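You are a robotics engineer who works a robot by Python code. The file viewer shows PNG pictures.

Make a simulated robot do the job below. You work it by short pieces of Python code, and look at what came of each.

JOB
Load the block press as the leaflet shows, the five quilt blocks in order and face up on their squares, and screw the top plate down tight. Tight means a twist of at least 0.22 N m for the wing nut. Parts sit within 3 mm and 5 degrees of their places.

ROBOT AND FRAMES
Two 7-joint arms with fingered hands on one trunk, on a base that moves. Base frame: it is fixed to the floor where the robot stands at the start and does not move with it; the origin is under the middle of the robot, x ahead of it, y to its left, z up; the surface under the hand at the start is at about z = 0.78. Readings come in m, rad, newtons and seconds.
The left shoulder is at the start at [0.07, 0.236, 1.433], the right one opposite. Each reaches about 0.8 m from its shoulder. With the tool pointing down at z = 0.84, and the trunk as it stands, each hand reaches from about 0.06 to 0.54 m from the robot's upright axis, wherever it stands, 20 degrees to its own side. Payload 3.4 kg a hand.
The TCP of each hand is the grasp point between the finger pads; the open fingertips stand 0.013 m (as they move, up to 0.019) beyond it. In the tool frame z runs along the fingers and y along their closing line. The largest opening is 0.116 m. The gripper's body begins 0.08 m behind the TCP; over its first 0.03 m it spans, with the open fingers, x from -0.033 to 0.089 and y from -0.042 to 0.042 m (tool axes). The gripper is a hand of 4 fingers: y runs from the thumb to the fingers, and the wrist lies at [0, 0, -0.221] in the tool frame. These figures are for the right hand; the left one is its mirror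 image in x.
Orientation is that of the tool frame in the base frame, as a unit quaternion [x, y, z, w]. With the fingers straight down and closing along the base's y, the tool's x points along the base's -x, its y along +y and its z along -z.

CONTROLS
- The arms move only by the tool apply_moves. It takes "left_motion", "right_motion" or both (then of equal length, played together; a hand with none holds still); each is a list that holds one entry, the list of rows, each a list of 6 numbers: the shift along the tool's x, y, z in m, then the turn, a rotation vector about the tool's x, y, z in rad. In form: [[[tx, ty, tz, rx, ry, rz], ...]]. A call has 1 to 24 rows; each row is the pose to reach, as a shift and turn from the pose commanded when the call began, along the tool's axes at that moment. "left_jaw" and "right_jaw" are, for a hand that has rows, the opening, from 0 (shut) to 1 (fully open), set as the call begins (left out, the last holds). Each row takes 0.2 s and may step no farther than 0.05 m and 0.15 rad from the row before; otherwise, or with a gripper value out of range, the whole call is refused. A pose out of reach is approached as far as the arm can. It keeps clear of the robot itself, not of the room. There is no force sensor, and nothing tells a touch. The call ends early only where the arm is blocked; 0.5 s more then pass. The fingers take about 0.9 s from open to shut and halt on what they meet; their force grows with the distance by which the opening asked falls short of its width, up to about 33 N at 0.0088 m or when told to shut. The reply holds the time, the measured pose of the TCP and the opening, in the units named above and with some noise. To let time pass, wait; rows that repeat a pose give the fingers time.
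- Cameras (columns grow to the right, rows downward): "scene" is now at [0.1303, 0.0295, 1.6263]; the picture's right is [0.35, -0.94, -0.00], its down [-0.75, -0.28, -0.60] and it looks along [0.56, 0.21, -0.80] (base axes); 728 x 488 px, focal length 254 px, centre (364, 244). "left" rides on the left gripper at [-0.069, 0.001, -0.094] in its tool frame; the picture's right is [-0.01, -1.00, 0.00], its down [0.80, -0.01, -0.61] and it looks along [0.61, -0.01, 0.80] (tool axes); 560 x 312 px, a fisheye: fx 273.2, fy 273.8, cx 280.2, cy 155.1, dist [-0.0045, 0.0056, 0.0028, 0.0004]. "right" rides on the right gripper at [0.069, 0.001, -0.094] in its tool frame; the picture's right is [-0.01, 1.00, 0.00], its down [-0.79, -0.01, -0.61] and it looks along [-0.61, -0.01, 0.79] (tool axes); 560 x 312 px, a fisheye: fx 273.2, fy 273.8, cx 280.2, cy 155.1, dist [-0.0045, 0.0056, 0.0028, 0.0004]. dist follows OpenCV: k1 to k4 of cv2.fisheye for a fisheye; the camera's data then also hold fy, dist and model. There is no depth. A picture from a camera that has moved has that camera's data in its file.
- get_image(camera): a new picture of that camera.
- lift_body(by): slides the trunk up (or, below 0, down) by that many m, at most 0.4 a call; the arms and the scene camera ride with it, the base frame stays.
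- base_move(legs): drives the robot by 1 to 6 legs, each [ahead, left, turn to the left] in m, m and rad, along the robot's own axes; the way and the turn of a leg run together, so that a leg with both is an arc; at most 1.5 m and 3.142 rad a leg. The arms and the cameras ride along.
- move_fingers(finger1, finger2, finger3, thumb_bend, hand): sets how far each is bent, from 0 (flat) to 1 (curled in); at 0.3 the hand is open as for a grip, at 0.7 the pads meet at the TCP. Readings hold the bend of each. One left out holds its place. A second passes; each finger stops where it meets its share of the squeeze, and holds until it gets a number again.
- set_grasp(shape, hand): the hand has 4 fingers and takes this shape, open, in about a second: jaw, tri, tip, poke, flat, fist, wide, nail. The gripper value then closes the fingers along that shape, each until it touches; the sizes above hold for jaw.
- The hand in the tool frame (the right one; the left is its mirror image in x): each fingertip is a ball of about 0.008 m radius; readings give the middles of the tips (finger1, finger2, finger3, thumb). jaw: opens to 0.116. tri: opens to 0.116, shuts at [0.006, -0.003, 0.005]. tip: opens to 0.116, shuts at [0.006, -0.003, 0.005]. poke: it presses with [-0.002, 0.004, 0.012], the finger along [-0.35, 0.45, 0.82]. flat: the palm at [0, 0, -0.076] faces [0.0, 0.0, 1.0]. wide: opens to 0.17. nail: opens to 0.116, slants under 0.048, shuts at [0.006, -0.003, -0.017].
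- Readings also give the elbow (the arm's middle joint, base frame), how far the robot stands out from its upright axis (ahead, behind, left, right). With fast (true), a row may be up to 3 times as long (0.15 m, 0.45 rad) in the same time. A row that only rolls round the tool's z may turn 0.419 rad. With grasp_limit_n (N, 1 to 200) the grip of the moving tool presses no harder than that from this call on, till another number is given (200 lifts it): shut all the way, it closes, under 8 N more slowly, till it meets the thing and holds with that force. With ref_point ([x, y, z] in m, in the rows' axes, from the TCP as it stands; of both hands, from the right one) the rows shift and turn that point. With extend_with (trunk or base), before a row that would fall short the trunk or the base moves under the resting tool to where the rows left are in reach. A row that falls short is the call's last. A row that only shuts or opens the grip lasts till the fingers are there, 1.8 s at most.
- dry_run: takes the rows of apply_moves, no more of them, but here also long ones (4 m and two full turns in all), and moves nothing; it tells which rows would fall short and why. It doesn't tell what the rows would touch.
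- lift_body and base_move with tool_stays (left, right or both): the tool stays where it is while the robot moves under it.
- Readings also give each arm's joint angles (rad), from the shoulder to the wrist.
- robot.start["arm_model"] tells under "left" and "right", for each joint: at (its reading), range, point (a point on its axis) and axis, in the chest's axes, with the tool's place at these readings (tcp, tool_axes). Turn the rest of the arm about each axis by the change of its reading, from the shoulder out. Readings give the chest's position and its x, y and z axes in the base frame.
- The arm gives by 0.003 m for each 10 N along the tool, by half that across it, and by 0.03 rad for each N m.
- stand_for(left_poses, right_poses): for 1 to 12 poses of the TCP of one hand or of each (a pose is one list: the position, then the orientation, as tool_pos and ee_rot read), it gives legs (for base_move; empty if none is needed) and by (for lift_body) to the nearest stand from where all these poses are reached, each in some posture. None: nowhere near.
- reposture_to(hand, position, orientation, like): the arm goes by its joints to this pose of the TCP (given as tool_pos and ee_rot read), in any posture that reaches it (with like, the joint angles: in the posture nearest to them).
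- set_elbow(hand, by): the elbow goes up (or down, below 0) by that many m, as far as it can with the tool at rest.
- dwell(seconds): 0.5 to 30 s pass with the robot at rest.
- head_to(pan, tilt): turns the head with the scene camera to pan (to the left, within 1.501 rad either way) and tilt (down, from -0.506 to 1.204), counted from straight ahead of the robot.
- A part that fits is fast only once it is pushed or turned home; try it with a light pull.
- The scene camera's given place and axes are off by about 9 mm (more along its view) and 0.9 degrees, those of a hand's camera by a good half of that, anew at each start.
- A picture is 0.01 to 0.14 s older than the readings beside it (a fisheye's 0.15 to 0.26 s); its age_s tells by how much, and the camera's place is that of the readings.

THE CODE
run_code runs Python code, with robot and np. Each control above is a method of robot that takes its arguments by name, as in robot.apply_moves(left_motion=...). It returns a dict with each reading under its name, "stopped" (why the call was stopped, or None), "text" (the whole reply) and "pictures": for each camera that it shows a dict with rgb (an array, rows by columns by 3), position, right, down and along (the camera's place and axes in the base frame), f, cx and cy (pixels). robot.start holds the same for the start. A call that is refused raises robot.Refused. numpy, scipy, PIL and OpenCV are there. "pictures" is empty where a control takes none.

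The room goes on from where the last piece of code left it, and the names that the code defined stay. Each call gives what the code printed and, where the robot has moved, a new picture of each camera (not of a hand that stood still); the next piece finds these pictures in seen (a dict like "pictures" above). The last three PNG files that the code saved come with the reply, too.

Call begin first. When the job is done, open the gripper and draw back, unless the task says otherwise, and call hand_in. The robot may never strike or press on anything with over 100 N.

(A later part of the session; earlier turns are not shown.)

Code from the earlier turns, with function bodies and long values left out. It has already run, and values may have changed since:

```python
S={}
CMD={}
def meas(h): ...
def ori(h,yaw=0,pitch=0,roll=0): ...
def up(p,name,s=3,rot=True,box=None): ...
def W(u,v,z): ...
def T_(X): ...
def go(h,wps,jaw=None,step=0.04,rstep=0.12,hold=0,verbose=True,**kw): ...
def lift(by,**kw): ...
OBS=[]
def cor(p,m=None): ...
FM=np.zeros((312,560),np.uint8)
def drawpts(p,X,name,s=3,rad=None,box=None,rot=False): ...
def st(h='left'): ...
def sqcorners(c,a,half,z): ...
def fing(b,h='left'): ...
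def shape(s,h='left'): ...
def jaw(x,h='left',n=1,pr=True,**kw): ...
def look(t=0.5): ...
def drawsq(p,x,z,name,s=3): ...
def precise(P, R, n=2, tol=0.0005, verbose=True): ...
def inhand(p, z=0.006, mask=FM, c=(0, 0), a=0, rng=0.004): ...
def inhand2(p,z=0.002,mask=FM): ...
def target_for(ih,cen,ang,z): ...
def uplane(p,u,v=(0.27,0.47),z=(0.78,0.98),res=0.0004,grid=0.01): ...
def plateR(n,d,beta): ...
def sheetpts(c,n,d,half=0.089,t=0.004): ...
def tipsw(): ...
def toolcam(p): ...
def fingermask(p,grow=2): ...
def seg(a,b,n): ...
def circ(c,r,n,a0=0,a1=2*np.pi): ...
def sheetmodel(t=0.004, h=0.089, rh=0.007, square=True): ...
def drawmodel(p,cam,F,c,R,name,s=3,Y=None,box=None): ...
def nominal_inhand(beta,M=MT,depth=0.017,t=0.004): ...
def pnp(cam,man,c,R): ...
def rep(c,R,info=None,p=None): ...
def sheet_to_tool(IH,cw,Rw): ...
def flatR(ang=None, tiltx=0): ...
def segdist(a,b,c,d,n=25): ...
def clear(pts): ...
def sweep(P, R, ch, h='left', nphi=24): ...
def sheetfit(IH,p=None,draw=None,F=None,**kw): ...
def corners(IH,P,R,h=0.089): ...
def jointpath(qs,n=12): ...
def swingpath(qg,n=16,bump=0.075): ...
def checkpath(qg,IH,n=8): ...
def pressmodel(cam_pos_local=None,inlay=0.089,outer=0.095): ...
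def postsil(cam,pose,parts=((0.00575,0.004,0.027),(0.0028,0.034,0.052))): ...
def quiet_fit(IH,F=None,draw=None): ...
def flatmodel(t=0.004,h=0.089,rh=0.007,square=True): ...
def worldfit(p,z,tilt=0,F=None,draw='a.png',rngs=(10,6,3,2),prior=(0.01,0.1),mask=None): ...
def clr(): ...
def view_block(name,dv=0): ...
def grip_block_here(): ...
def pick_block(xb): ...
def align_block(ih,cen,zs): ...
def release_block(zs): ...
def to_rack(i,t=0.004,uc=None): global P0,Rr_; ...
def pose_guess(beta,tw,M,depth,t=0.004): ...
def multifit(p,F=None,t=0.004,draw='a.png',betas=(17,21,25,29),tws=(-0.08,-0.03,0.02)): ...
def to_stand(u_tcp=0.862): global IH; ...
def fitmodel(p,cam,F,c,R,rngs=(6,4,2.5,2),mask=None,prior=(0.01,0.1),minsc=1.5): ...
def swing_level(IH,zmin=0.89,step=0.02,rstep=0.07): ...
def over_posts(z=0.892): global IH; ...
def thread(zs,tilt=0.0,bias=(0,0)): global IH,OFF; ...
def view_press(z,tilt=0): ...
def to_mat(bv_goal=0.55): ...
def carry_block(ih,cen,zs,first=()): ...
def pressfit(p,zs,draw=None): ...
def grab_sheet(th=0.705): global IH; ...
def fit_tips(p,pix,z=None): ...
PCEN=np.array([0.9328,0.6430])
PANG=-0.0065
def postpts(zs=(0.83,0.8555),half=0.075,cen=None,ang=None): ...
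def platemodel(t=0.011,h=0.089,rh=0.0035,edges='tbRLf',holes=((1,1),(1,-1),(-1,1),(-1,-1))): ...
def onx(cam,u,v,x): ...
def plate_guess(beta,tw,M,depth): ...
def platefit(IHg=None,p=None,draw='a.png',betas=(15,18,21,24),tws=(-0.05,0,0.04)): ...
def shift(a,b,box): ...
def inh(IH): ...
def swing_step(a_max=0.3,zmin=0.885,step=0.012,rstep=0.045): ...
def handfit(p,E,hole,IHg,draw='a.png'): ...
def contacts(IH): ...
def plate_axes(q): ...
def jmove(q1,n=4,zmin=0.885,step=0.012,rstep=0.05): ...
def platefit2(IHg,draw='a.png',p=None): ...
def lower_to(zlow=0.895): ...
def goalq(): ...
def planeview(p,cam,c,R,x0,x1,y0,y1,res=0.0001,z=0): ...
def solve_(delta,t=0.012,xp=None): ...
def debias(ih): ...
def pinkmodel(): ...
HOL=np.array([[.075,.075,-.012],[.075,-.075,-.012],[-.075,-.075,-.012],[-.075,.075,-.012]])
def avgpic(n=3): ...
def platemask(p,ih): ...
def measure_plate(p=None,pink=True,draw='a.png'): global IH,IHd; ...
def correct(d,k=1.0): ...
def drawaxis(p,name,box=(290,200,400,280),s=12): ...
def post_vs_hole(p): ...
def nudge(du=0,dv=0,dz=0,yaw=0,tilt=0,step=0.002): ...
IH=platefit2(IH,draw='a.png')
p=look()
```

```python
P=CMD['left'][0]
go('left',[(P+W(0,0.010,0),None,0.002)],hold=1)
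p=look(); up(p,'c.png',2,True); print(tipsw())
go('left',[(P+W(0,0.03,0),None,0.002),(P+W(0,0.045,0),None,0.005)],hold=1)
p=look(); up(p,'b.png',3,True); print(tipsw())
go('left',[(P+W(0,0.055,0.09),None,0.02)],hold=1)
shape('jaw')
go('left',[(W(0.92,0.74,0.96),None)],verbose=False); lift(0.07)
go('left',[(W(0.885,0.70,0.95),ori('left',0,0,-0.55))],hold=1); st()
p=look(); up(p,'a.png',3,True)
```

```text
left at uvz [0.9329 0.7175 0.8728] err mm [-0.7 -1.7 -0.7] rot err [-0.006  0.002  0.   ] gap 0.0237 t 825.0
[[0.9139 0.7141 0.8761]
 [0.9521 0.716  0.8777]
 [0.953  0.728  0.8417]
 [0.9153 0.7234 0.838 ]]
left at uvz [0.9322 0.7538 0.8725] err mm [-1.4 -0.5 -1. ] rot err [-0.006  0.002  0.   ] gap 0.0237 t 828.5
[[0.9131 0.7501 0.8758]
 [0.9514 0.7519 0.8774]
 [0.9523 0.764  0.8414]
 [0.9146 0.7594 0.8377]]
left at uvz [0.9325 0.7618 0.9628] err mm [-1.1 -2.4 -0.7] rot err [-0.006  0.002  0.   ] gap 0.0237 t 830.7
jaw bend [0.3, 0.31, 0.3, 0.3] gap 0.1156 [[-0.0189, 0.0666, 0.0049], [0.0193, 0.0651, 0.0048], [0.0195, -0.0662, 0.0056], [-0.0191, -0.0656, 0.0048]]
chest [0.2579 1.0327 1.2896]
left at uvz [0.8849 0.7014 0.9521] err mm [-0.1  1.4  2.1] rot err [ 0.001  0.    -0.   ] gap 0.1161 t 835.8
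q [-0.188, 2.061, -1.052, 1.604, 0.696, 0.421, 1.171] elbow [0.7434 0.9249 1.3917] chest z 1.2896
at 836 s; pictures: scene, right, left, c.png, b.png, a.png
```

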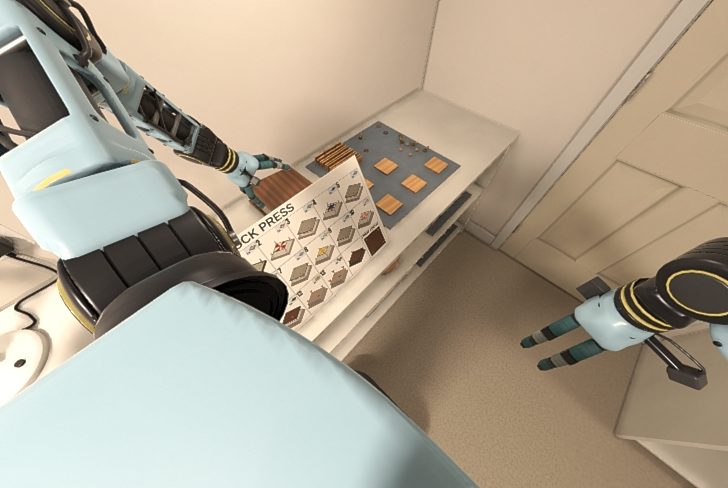

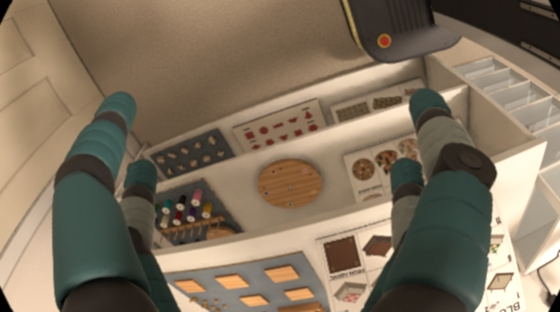

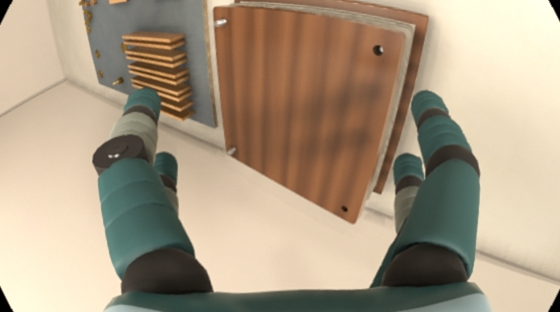

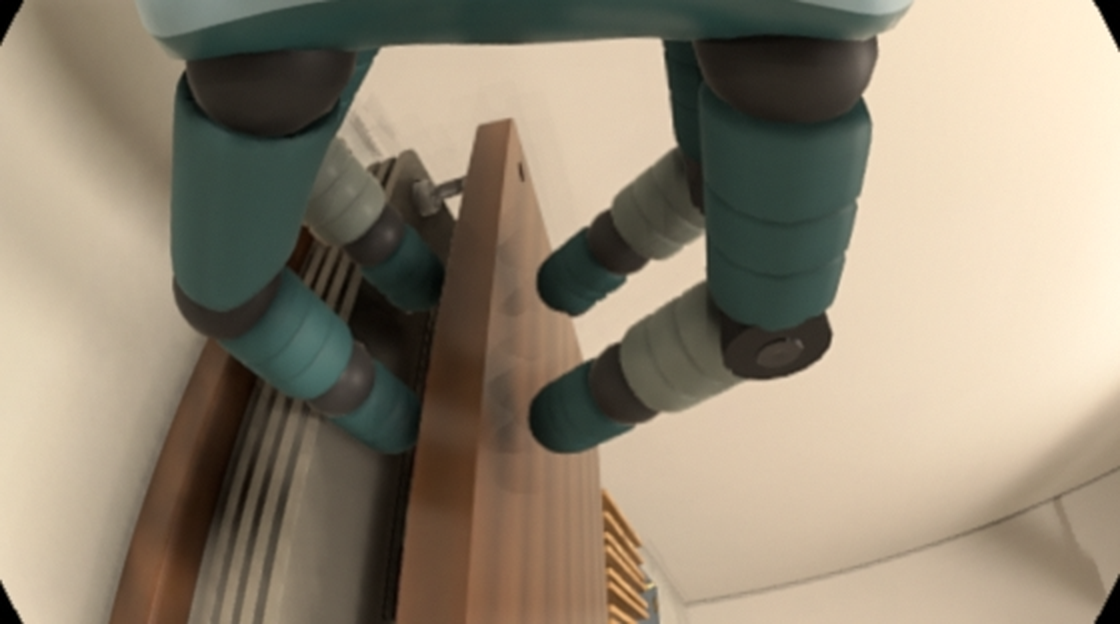

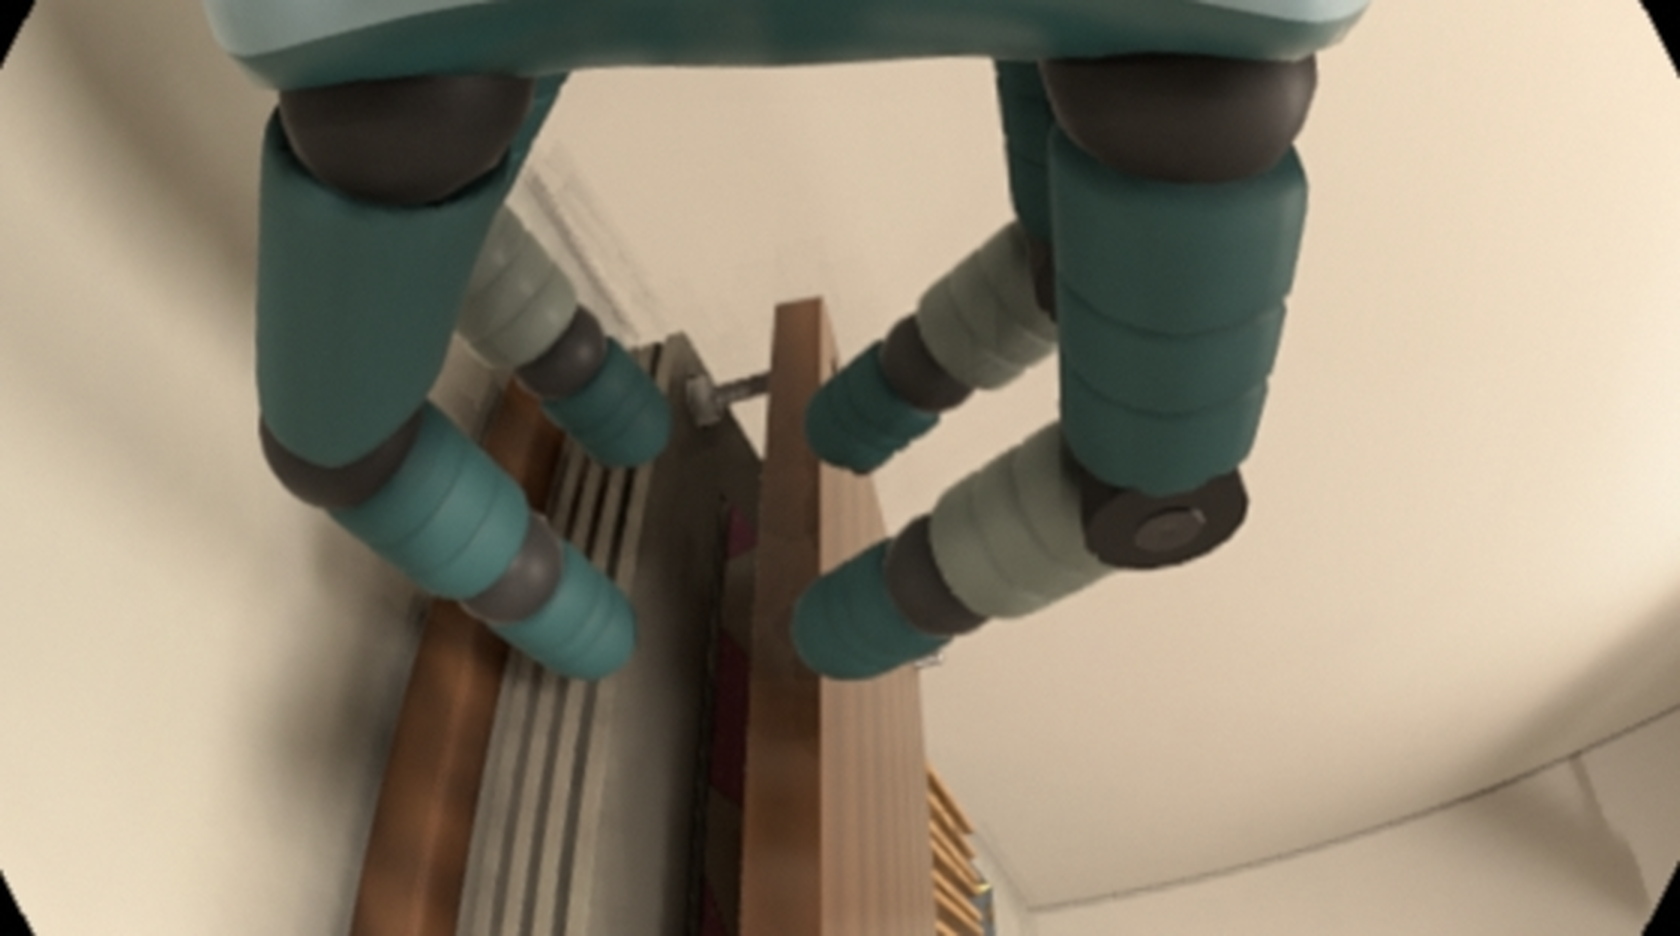

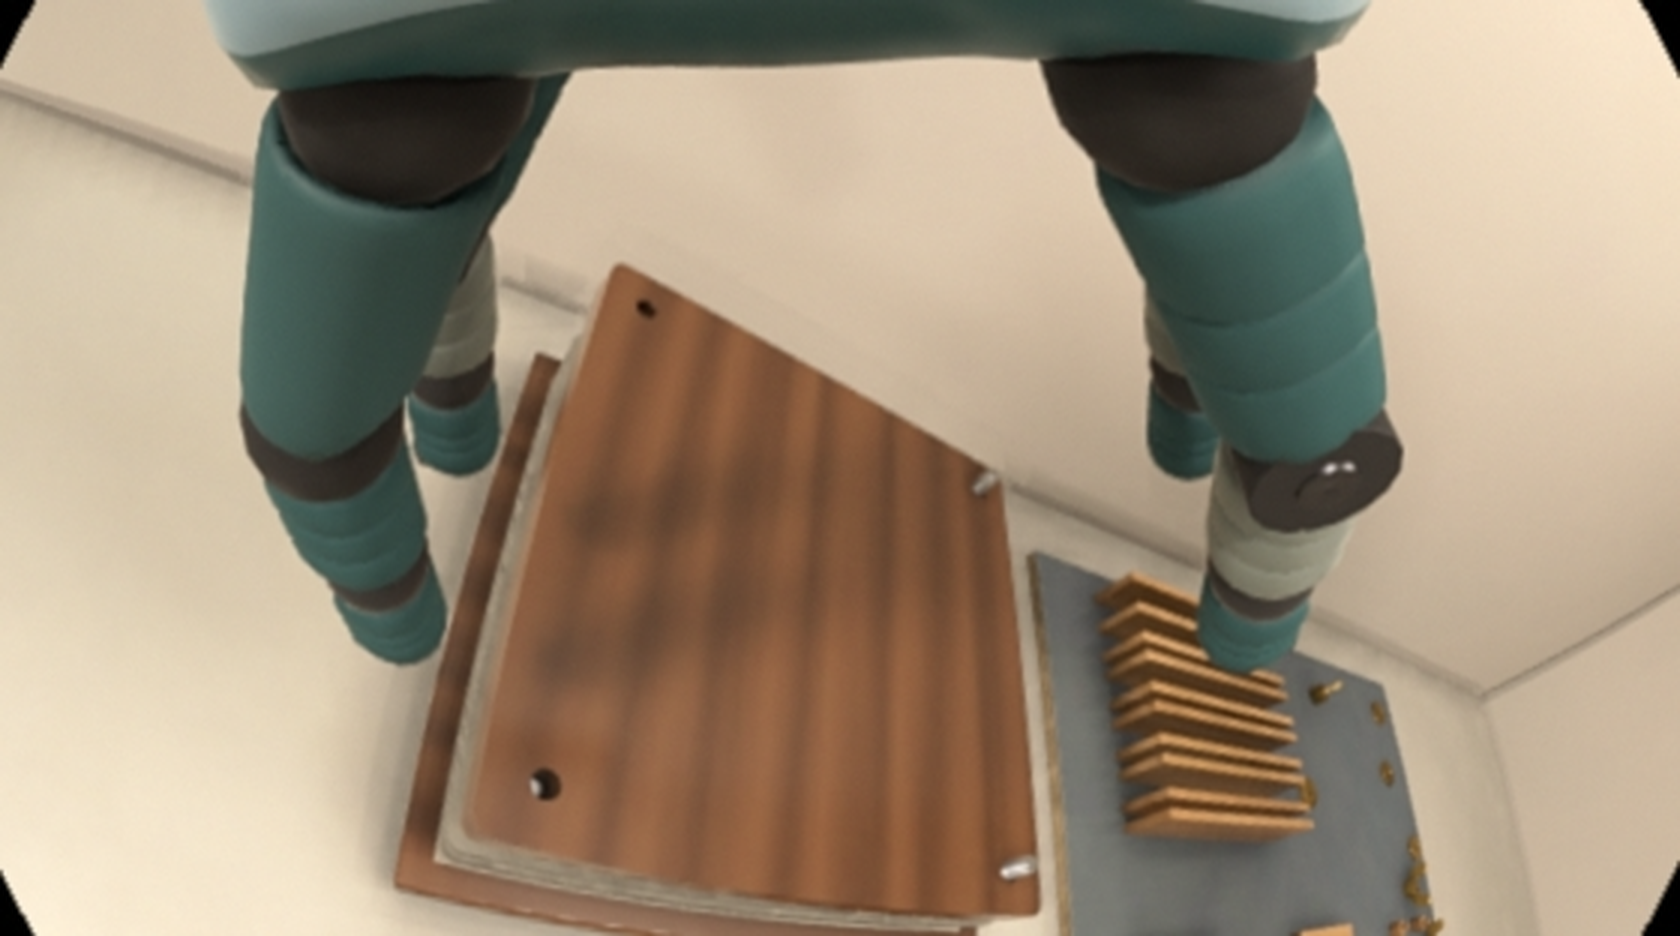

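```python
PF=platemodel(0.012,0.0895,0.0037,'tRLf',((1,1),(-1,1)))
def plate_world(p,z,tilt,draw='a.png',F=PF):
    c,R,info=fitmodel(p,cor(p),F,W(*PCEN,z),flatR(PANG,tilt),rngs=(5,3,2,2),mask=FM,prior=(0.002,0.02))
    hw=T_(c+R.apply(HOL)); print('top centre',T_(c),'n',T_(R.apply([0,0,1])),info['med'],info['n'])
    print('hole bottoms z',np.round(hw[:,2],4),'off mm',np.round((hw[:,:2]-np.array(sqcorners(PCEN,PANG,0.075,0))[:,:2])*1e3,1).tolist())
    if draw: drawmodel(p,cor(p),F,c,R,draw,Y=info['Y'])
    return c,R
p=OBS[-1]; c,R=plate_world(p,0.853,0.125)
drawpts(p,postpts(zs=np.arange(0.8455,0.856,0.005)),'b.png',s=8,rad=2,box=(200,10,400,230),rot=True)
```

```text
top centre [0.932  0.6433 0.8558] n [-0.0011 -0.1276  0.9918] 0.1 200
hole bottoms z [0.8535 0.8343 0.8343 0.8535] off mm [[-0.7, 1.2], [-0.8, 2.4], [-0.8, 2.6], [-0.7, 1.3]]
at 836 s; pictures: a.png, b.png
```

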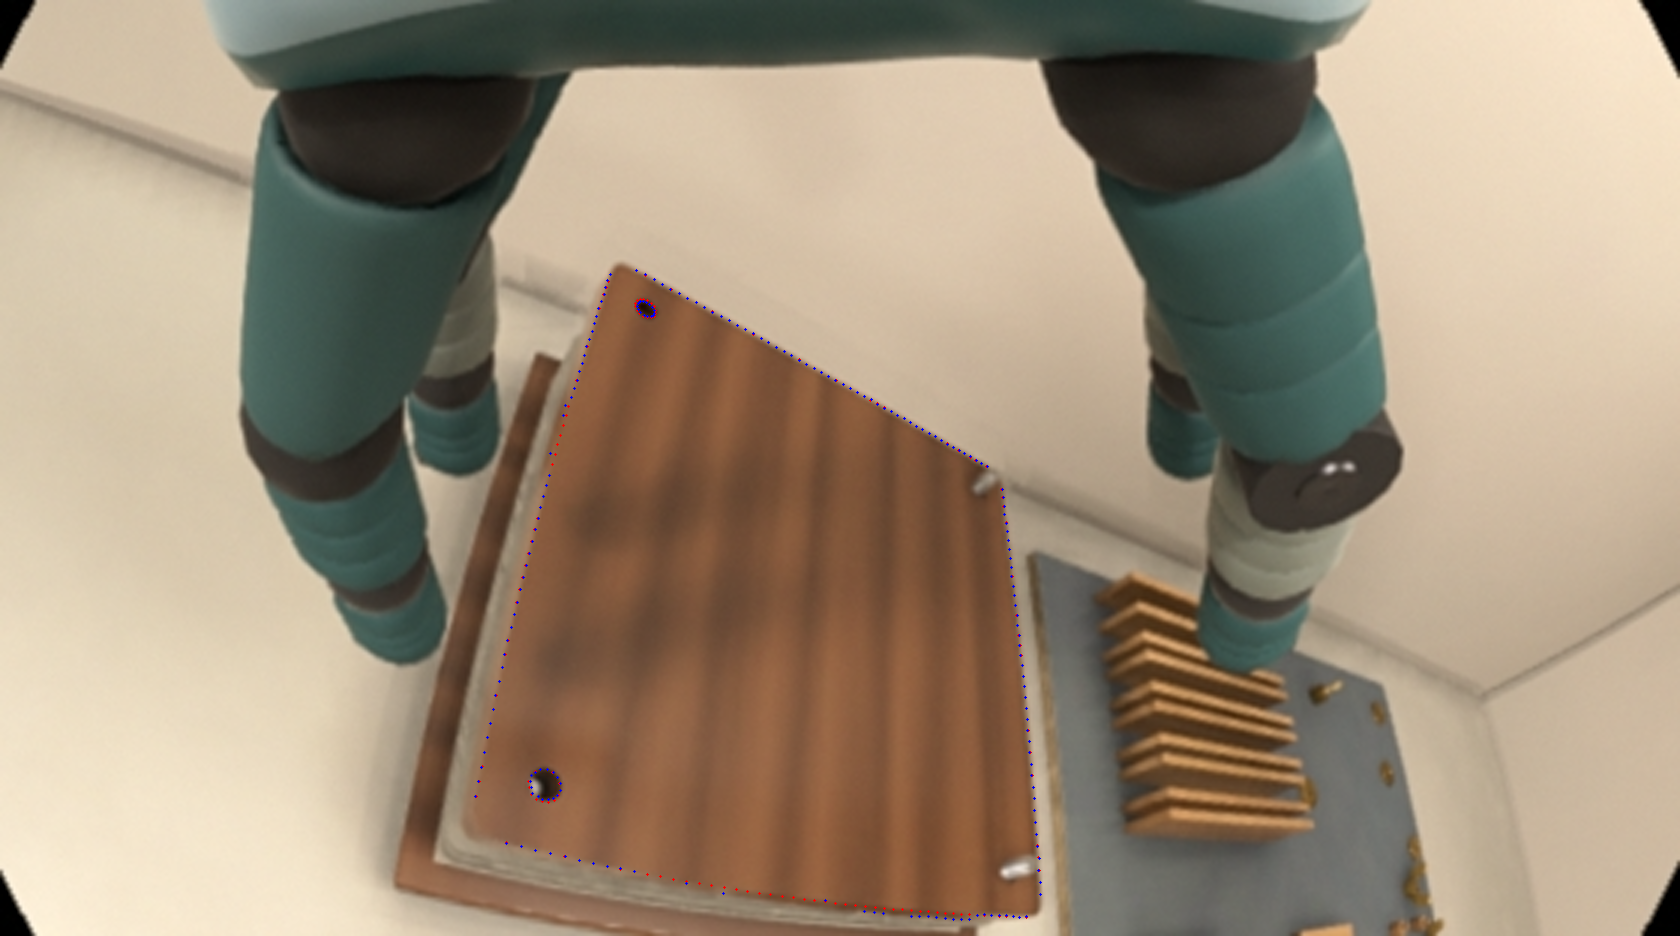

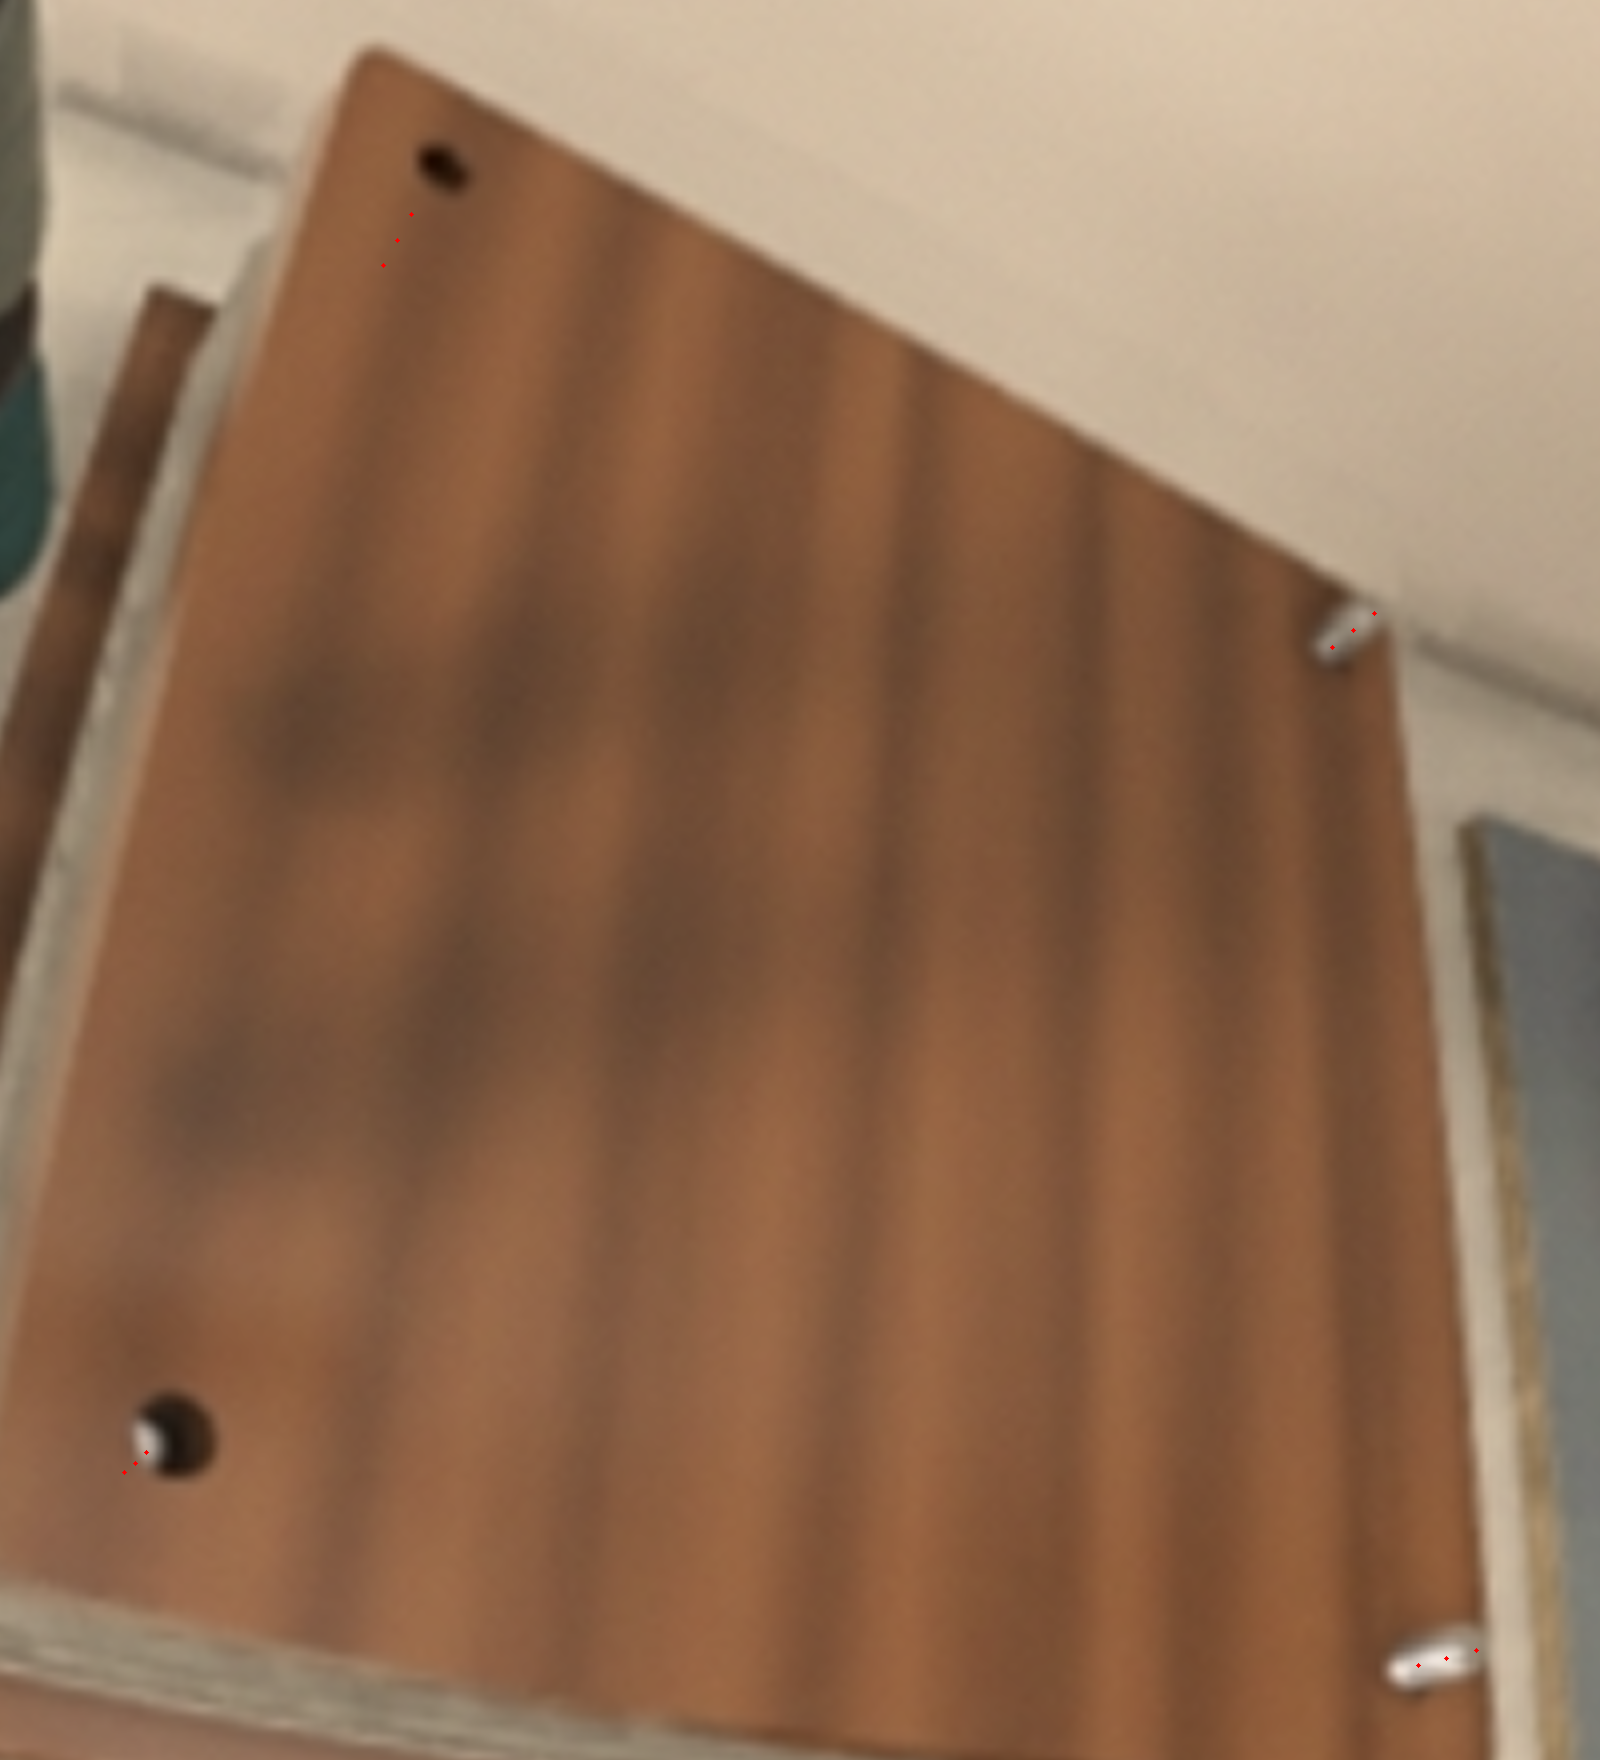

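```python
jaw(0.03,n=6)
Rp=ori('left',0,0,-0.55); tl=np.array(S['left_fingertips']); off=Rp.apply(tl[2:].mean(0))
def tip_at(u,v,z): return W(u,v,z+0.008)-off
go('left',[(tip_at(PCEN[0],PCEN[1]+0.074,0.885),Rp),(tip_at(PCEN[0],PCEN[1]+0.074,0.869),Rp,0.004)],hold=1); print(tipsw(),clr())
p0=look(); ims=[p0['rgb'][::-1,::-1]]
for z in (0.866,0.8645,0.863,0.8615):
    go('left',[(tip_at(PCEN[0],PCEN[1]+0.074,z),Rp,0.0015)],hold=1,verbose=False)
    p=look(); ims.append(p['rgb'][::-1,::-1]); print(z,tipsw()[2:,2]-0.008,S['left_bend'])
    d=np.abs(p['rgb'].astype(float)-ims[-2][::-1,::-1]).mean(); print('   change',round(d,2))
    if d>5: break
up(p,'a.png',3,True)
```

```text
jaw 0.03 bend [0.69, 0.69, 0.69, 0.69] gap 0.0026 [[-0.0192, 0.0101, 0.005], [0.0194, 0.0085, 0.0054], [0.0194, -0.0104, 0.0048], [-0.0192, -0.0084, 0.0053]] t 841.6
left at uvz [0.9338 0.7133 0.8875] err mm [1.1 1.7 1.3] rot err [0.001 0.003 0.001] gap 0.0026 t 843.9
[[0.9147 0.7021 0.8886]
 [0.9533 0.7033 0.8873]
 [0.9532 0.7197 0.8779]
 [0.9146 0.7177 0.8786]] 0.207
0.866 [0.8672 0.8678] [0.69, 0.69, 0.69, 0.69]
   change 12.78
at 846 s; pictures: scene, left, a.png
```

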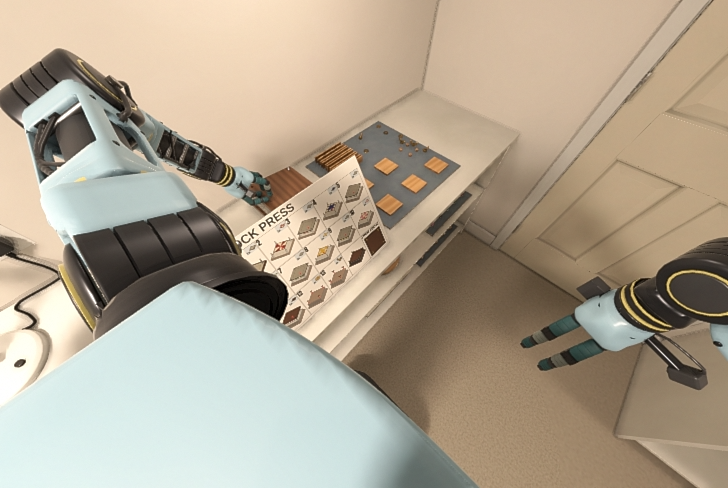

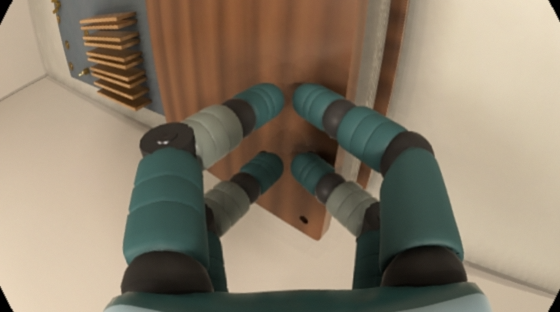

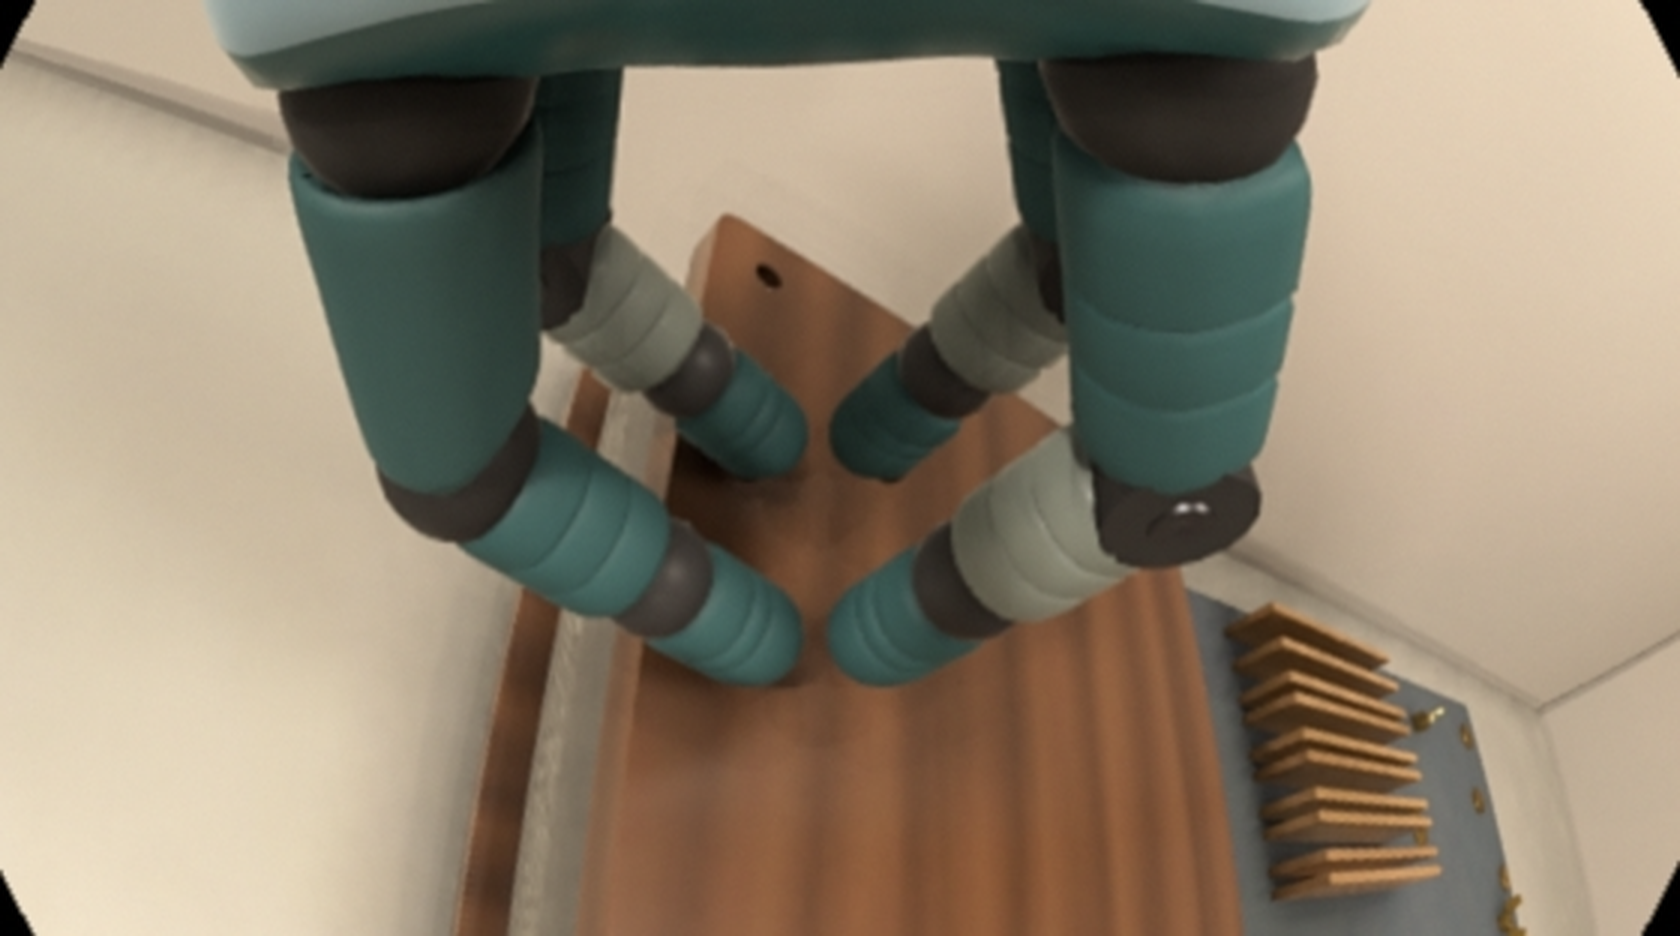

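```python
def plate_track(p,cR,draw=None):
    c,R,info=fitmodel(p,cor(p),PF,*cR,rngs=(5,3,2),mask=fingermask(p),prior=(0.002,0.01))
    hw=T_(c+R.apply(HOL)); print('   hole z',np.round(hw[:,2],4),info['med'],info['n'])
    if draw: drawmodel(p,cor(p),PF,c,R,draw,Y=info['Y'])
    return (c,R),hw,info
cR=(c,R); cR,hw,info=plate_track(p,cR)
for z in (0.8645,0.863,0.8615,0.860):
    go('left',[(tip_at(PCEN[0],PCEN[1]+0.074,z),Rp,0.0015)],hold=1,verbose=False)
    p=look(); print(z,tipsw()[2:,2]-0.008,S['left_bend']); cR,hw,info=plate_track(p,cR,'a.png')
    if info['med']>0.3 or hw[0,2]<0.845: break
```

```text
hole z [0.8532 0.8338 0.833  0.8524] 0.1 82
0.8645 [0.8653 0.8659] [0.69, 0.69, 0.69, 0.69]
   hole z [0.8527 0.8334 0.8327 0.852 ] 0.1 84
0.863 [0.8648 0.8654] [0.69, 0.69, 0.69, 0.69]
   hole z [0.8522 0.8332 0.8325 0.8515] 0.1 90
0.8615 [0.8634 0.864 ] [0.69, 0.69, 0.69, 0.69]
   hole z [0.8518 0.8327 0.833  0.852 ] 0.1 62
0.86 [0.8609 0.861 ] [0.69, 0.69, 0.69, 0.69]
   hole z [0.853  0.8354 0.8306 0.8482] 0.18 32
at 850 s; pictures: scene, left, a.png
```

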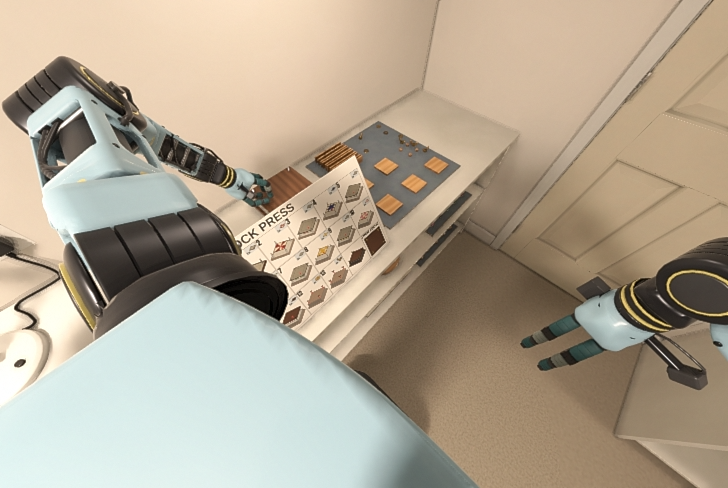

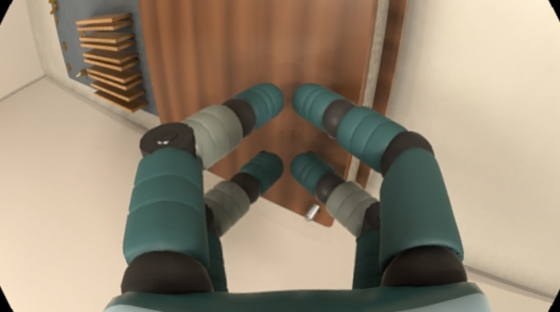

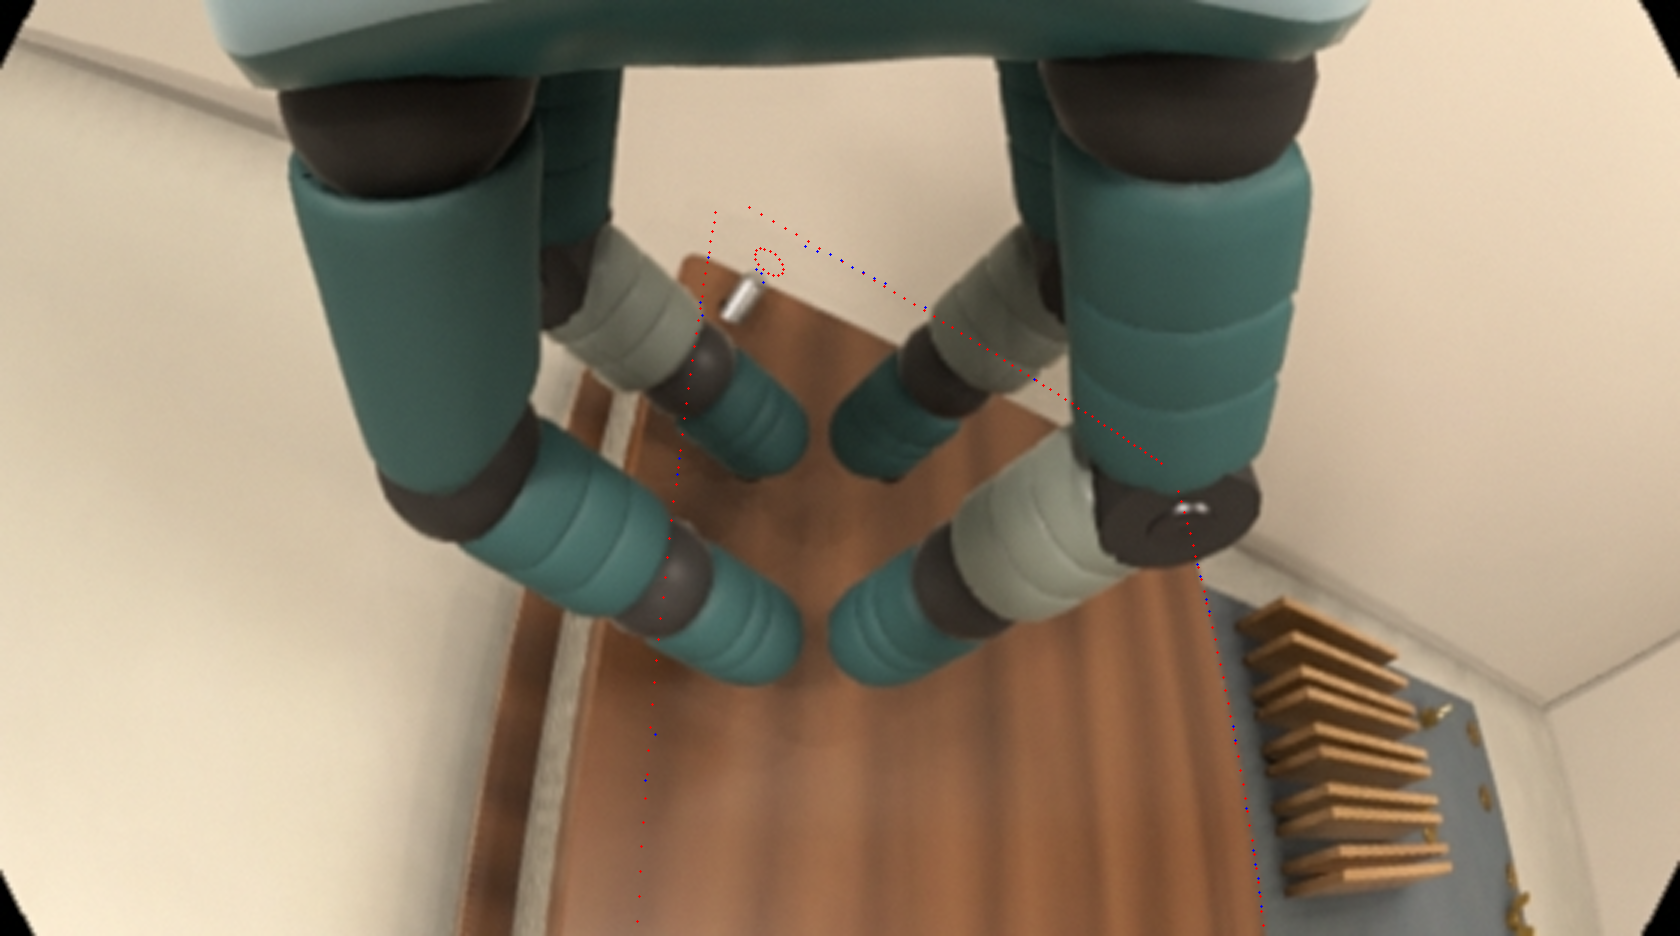

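```python
go('left',[(CMD['left'][0]+W(0,0,0.03),None,0.01),(W(0.885,0.70,0.95),ori('left',0,0,-0.55))],jaw=None,hold=1)
jaw(1.0,n=6)
p=look(); OB_plate_on=p; c,R=plate_world(p,0.843,0,F=platemodel(0.012,0.0895,0.0037,'tRLf',()))
drawpts(p,postpts(zs=(0.843,0.8555)),'b.png',s=8,rad=2,box=(200,10,400,230),rot=True)
```

```text
left at uvz [0.8847 0.7019 0.9512] err mm [-0.3  1.9  1.2] rot err [ 0.001  0.    -0.   ] gap 0.0027 t 852.0
jaw 1.0 bend [0.3, 0.29, 0.3, 0.3] gap 0.1155 [[-0.0185, 0.067, 0.0048], [0.0192, 0.067, 0.0052], [0.0189, -0.0659, 0.0038], [-0.0194, -0.0664, 0.0042]] t 854.1
top centre [0.9294 0.6475 0.8474] n [0.0052 0.0028 1.    ] 0.11 183
hole bottoms z [0.8348 0.8353 0.836  0.8356] off mm [[-3.2, 4.1], [-3.9, 4.1], [-3.9, 4.8], [-3.2, 4.8]]
at 855 s; pictures: scene, left, a.png, b.png
```

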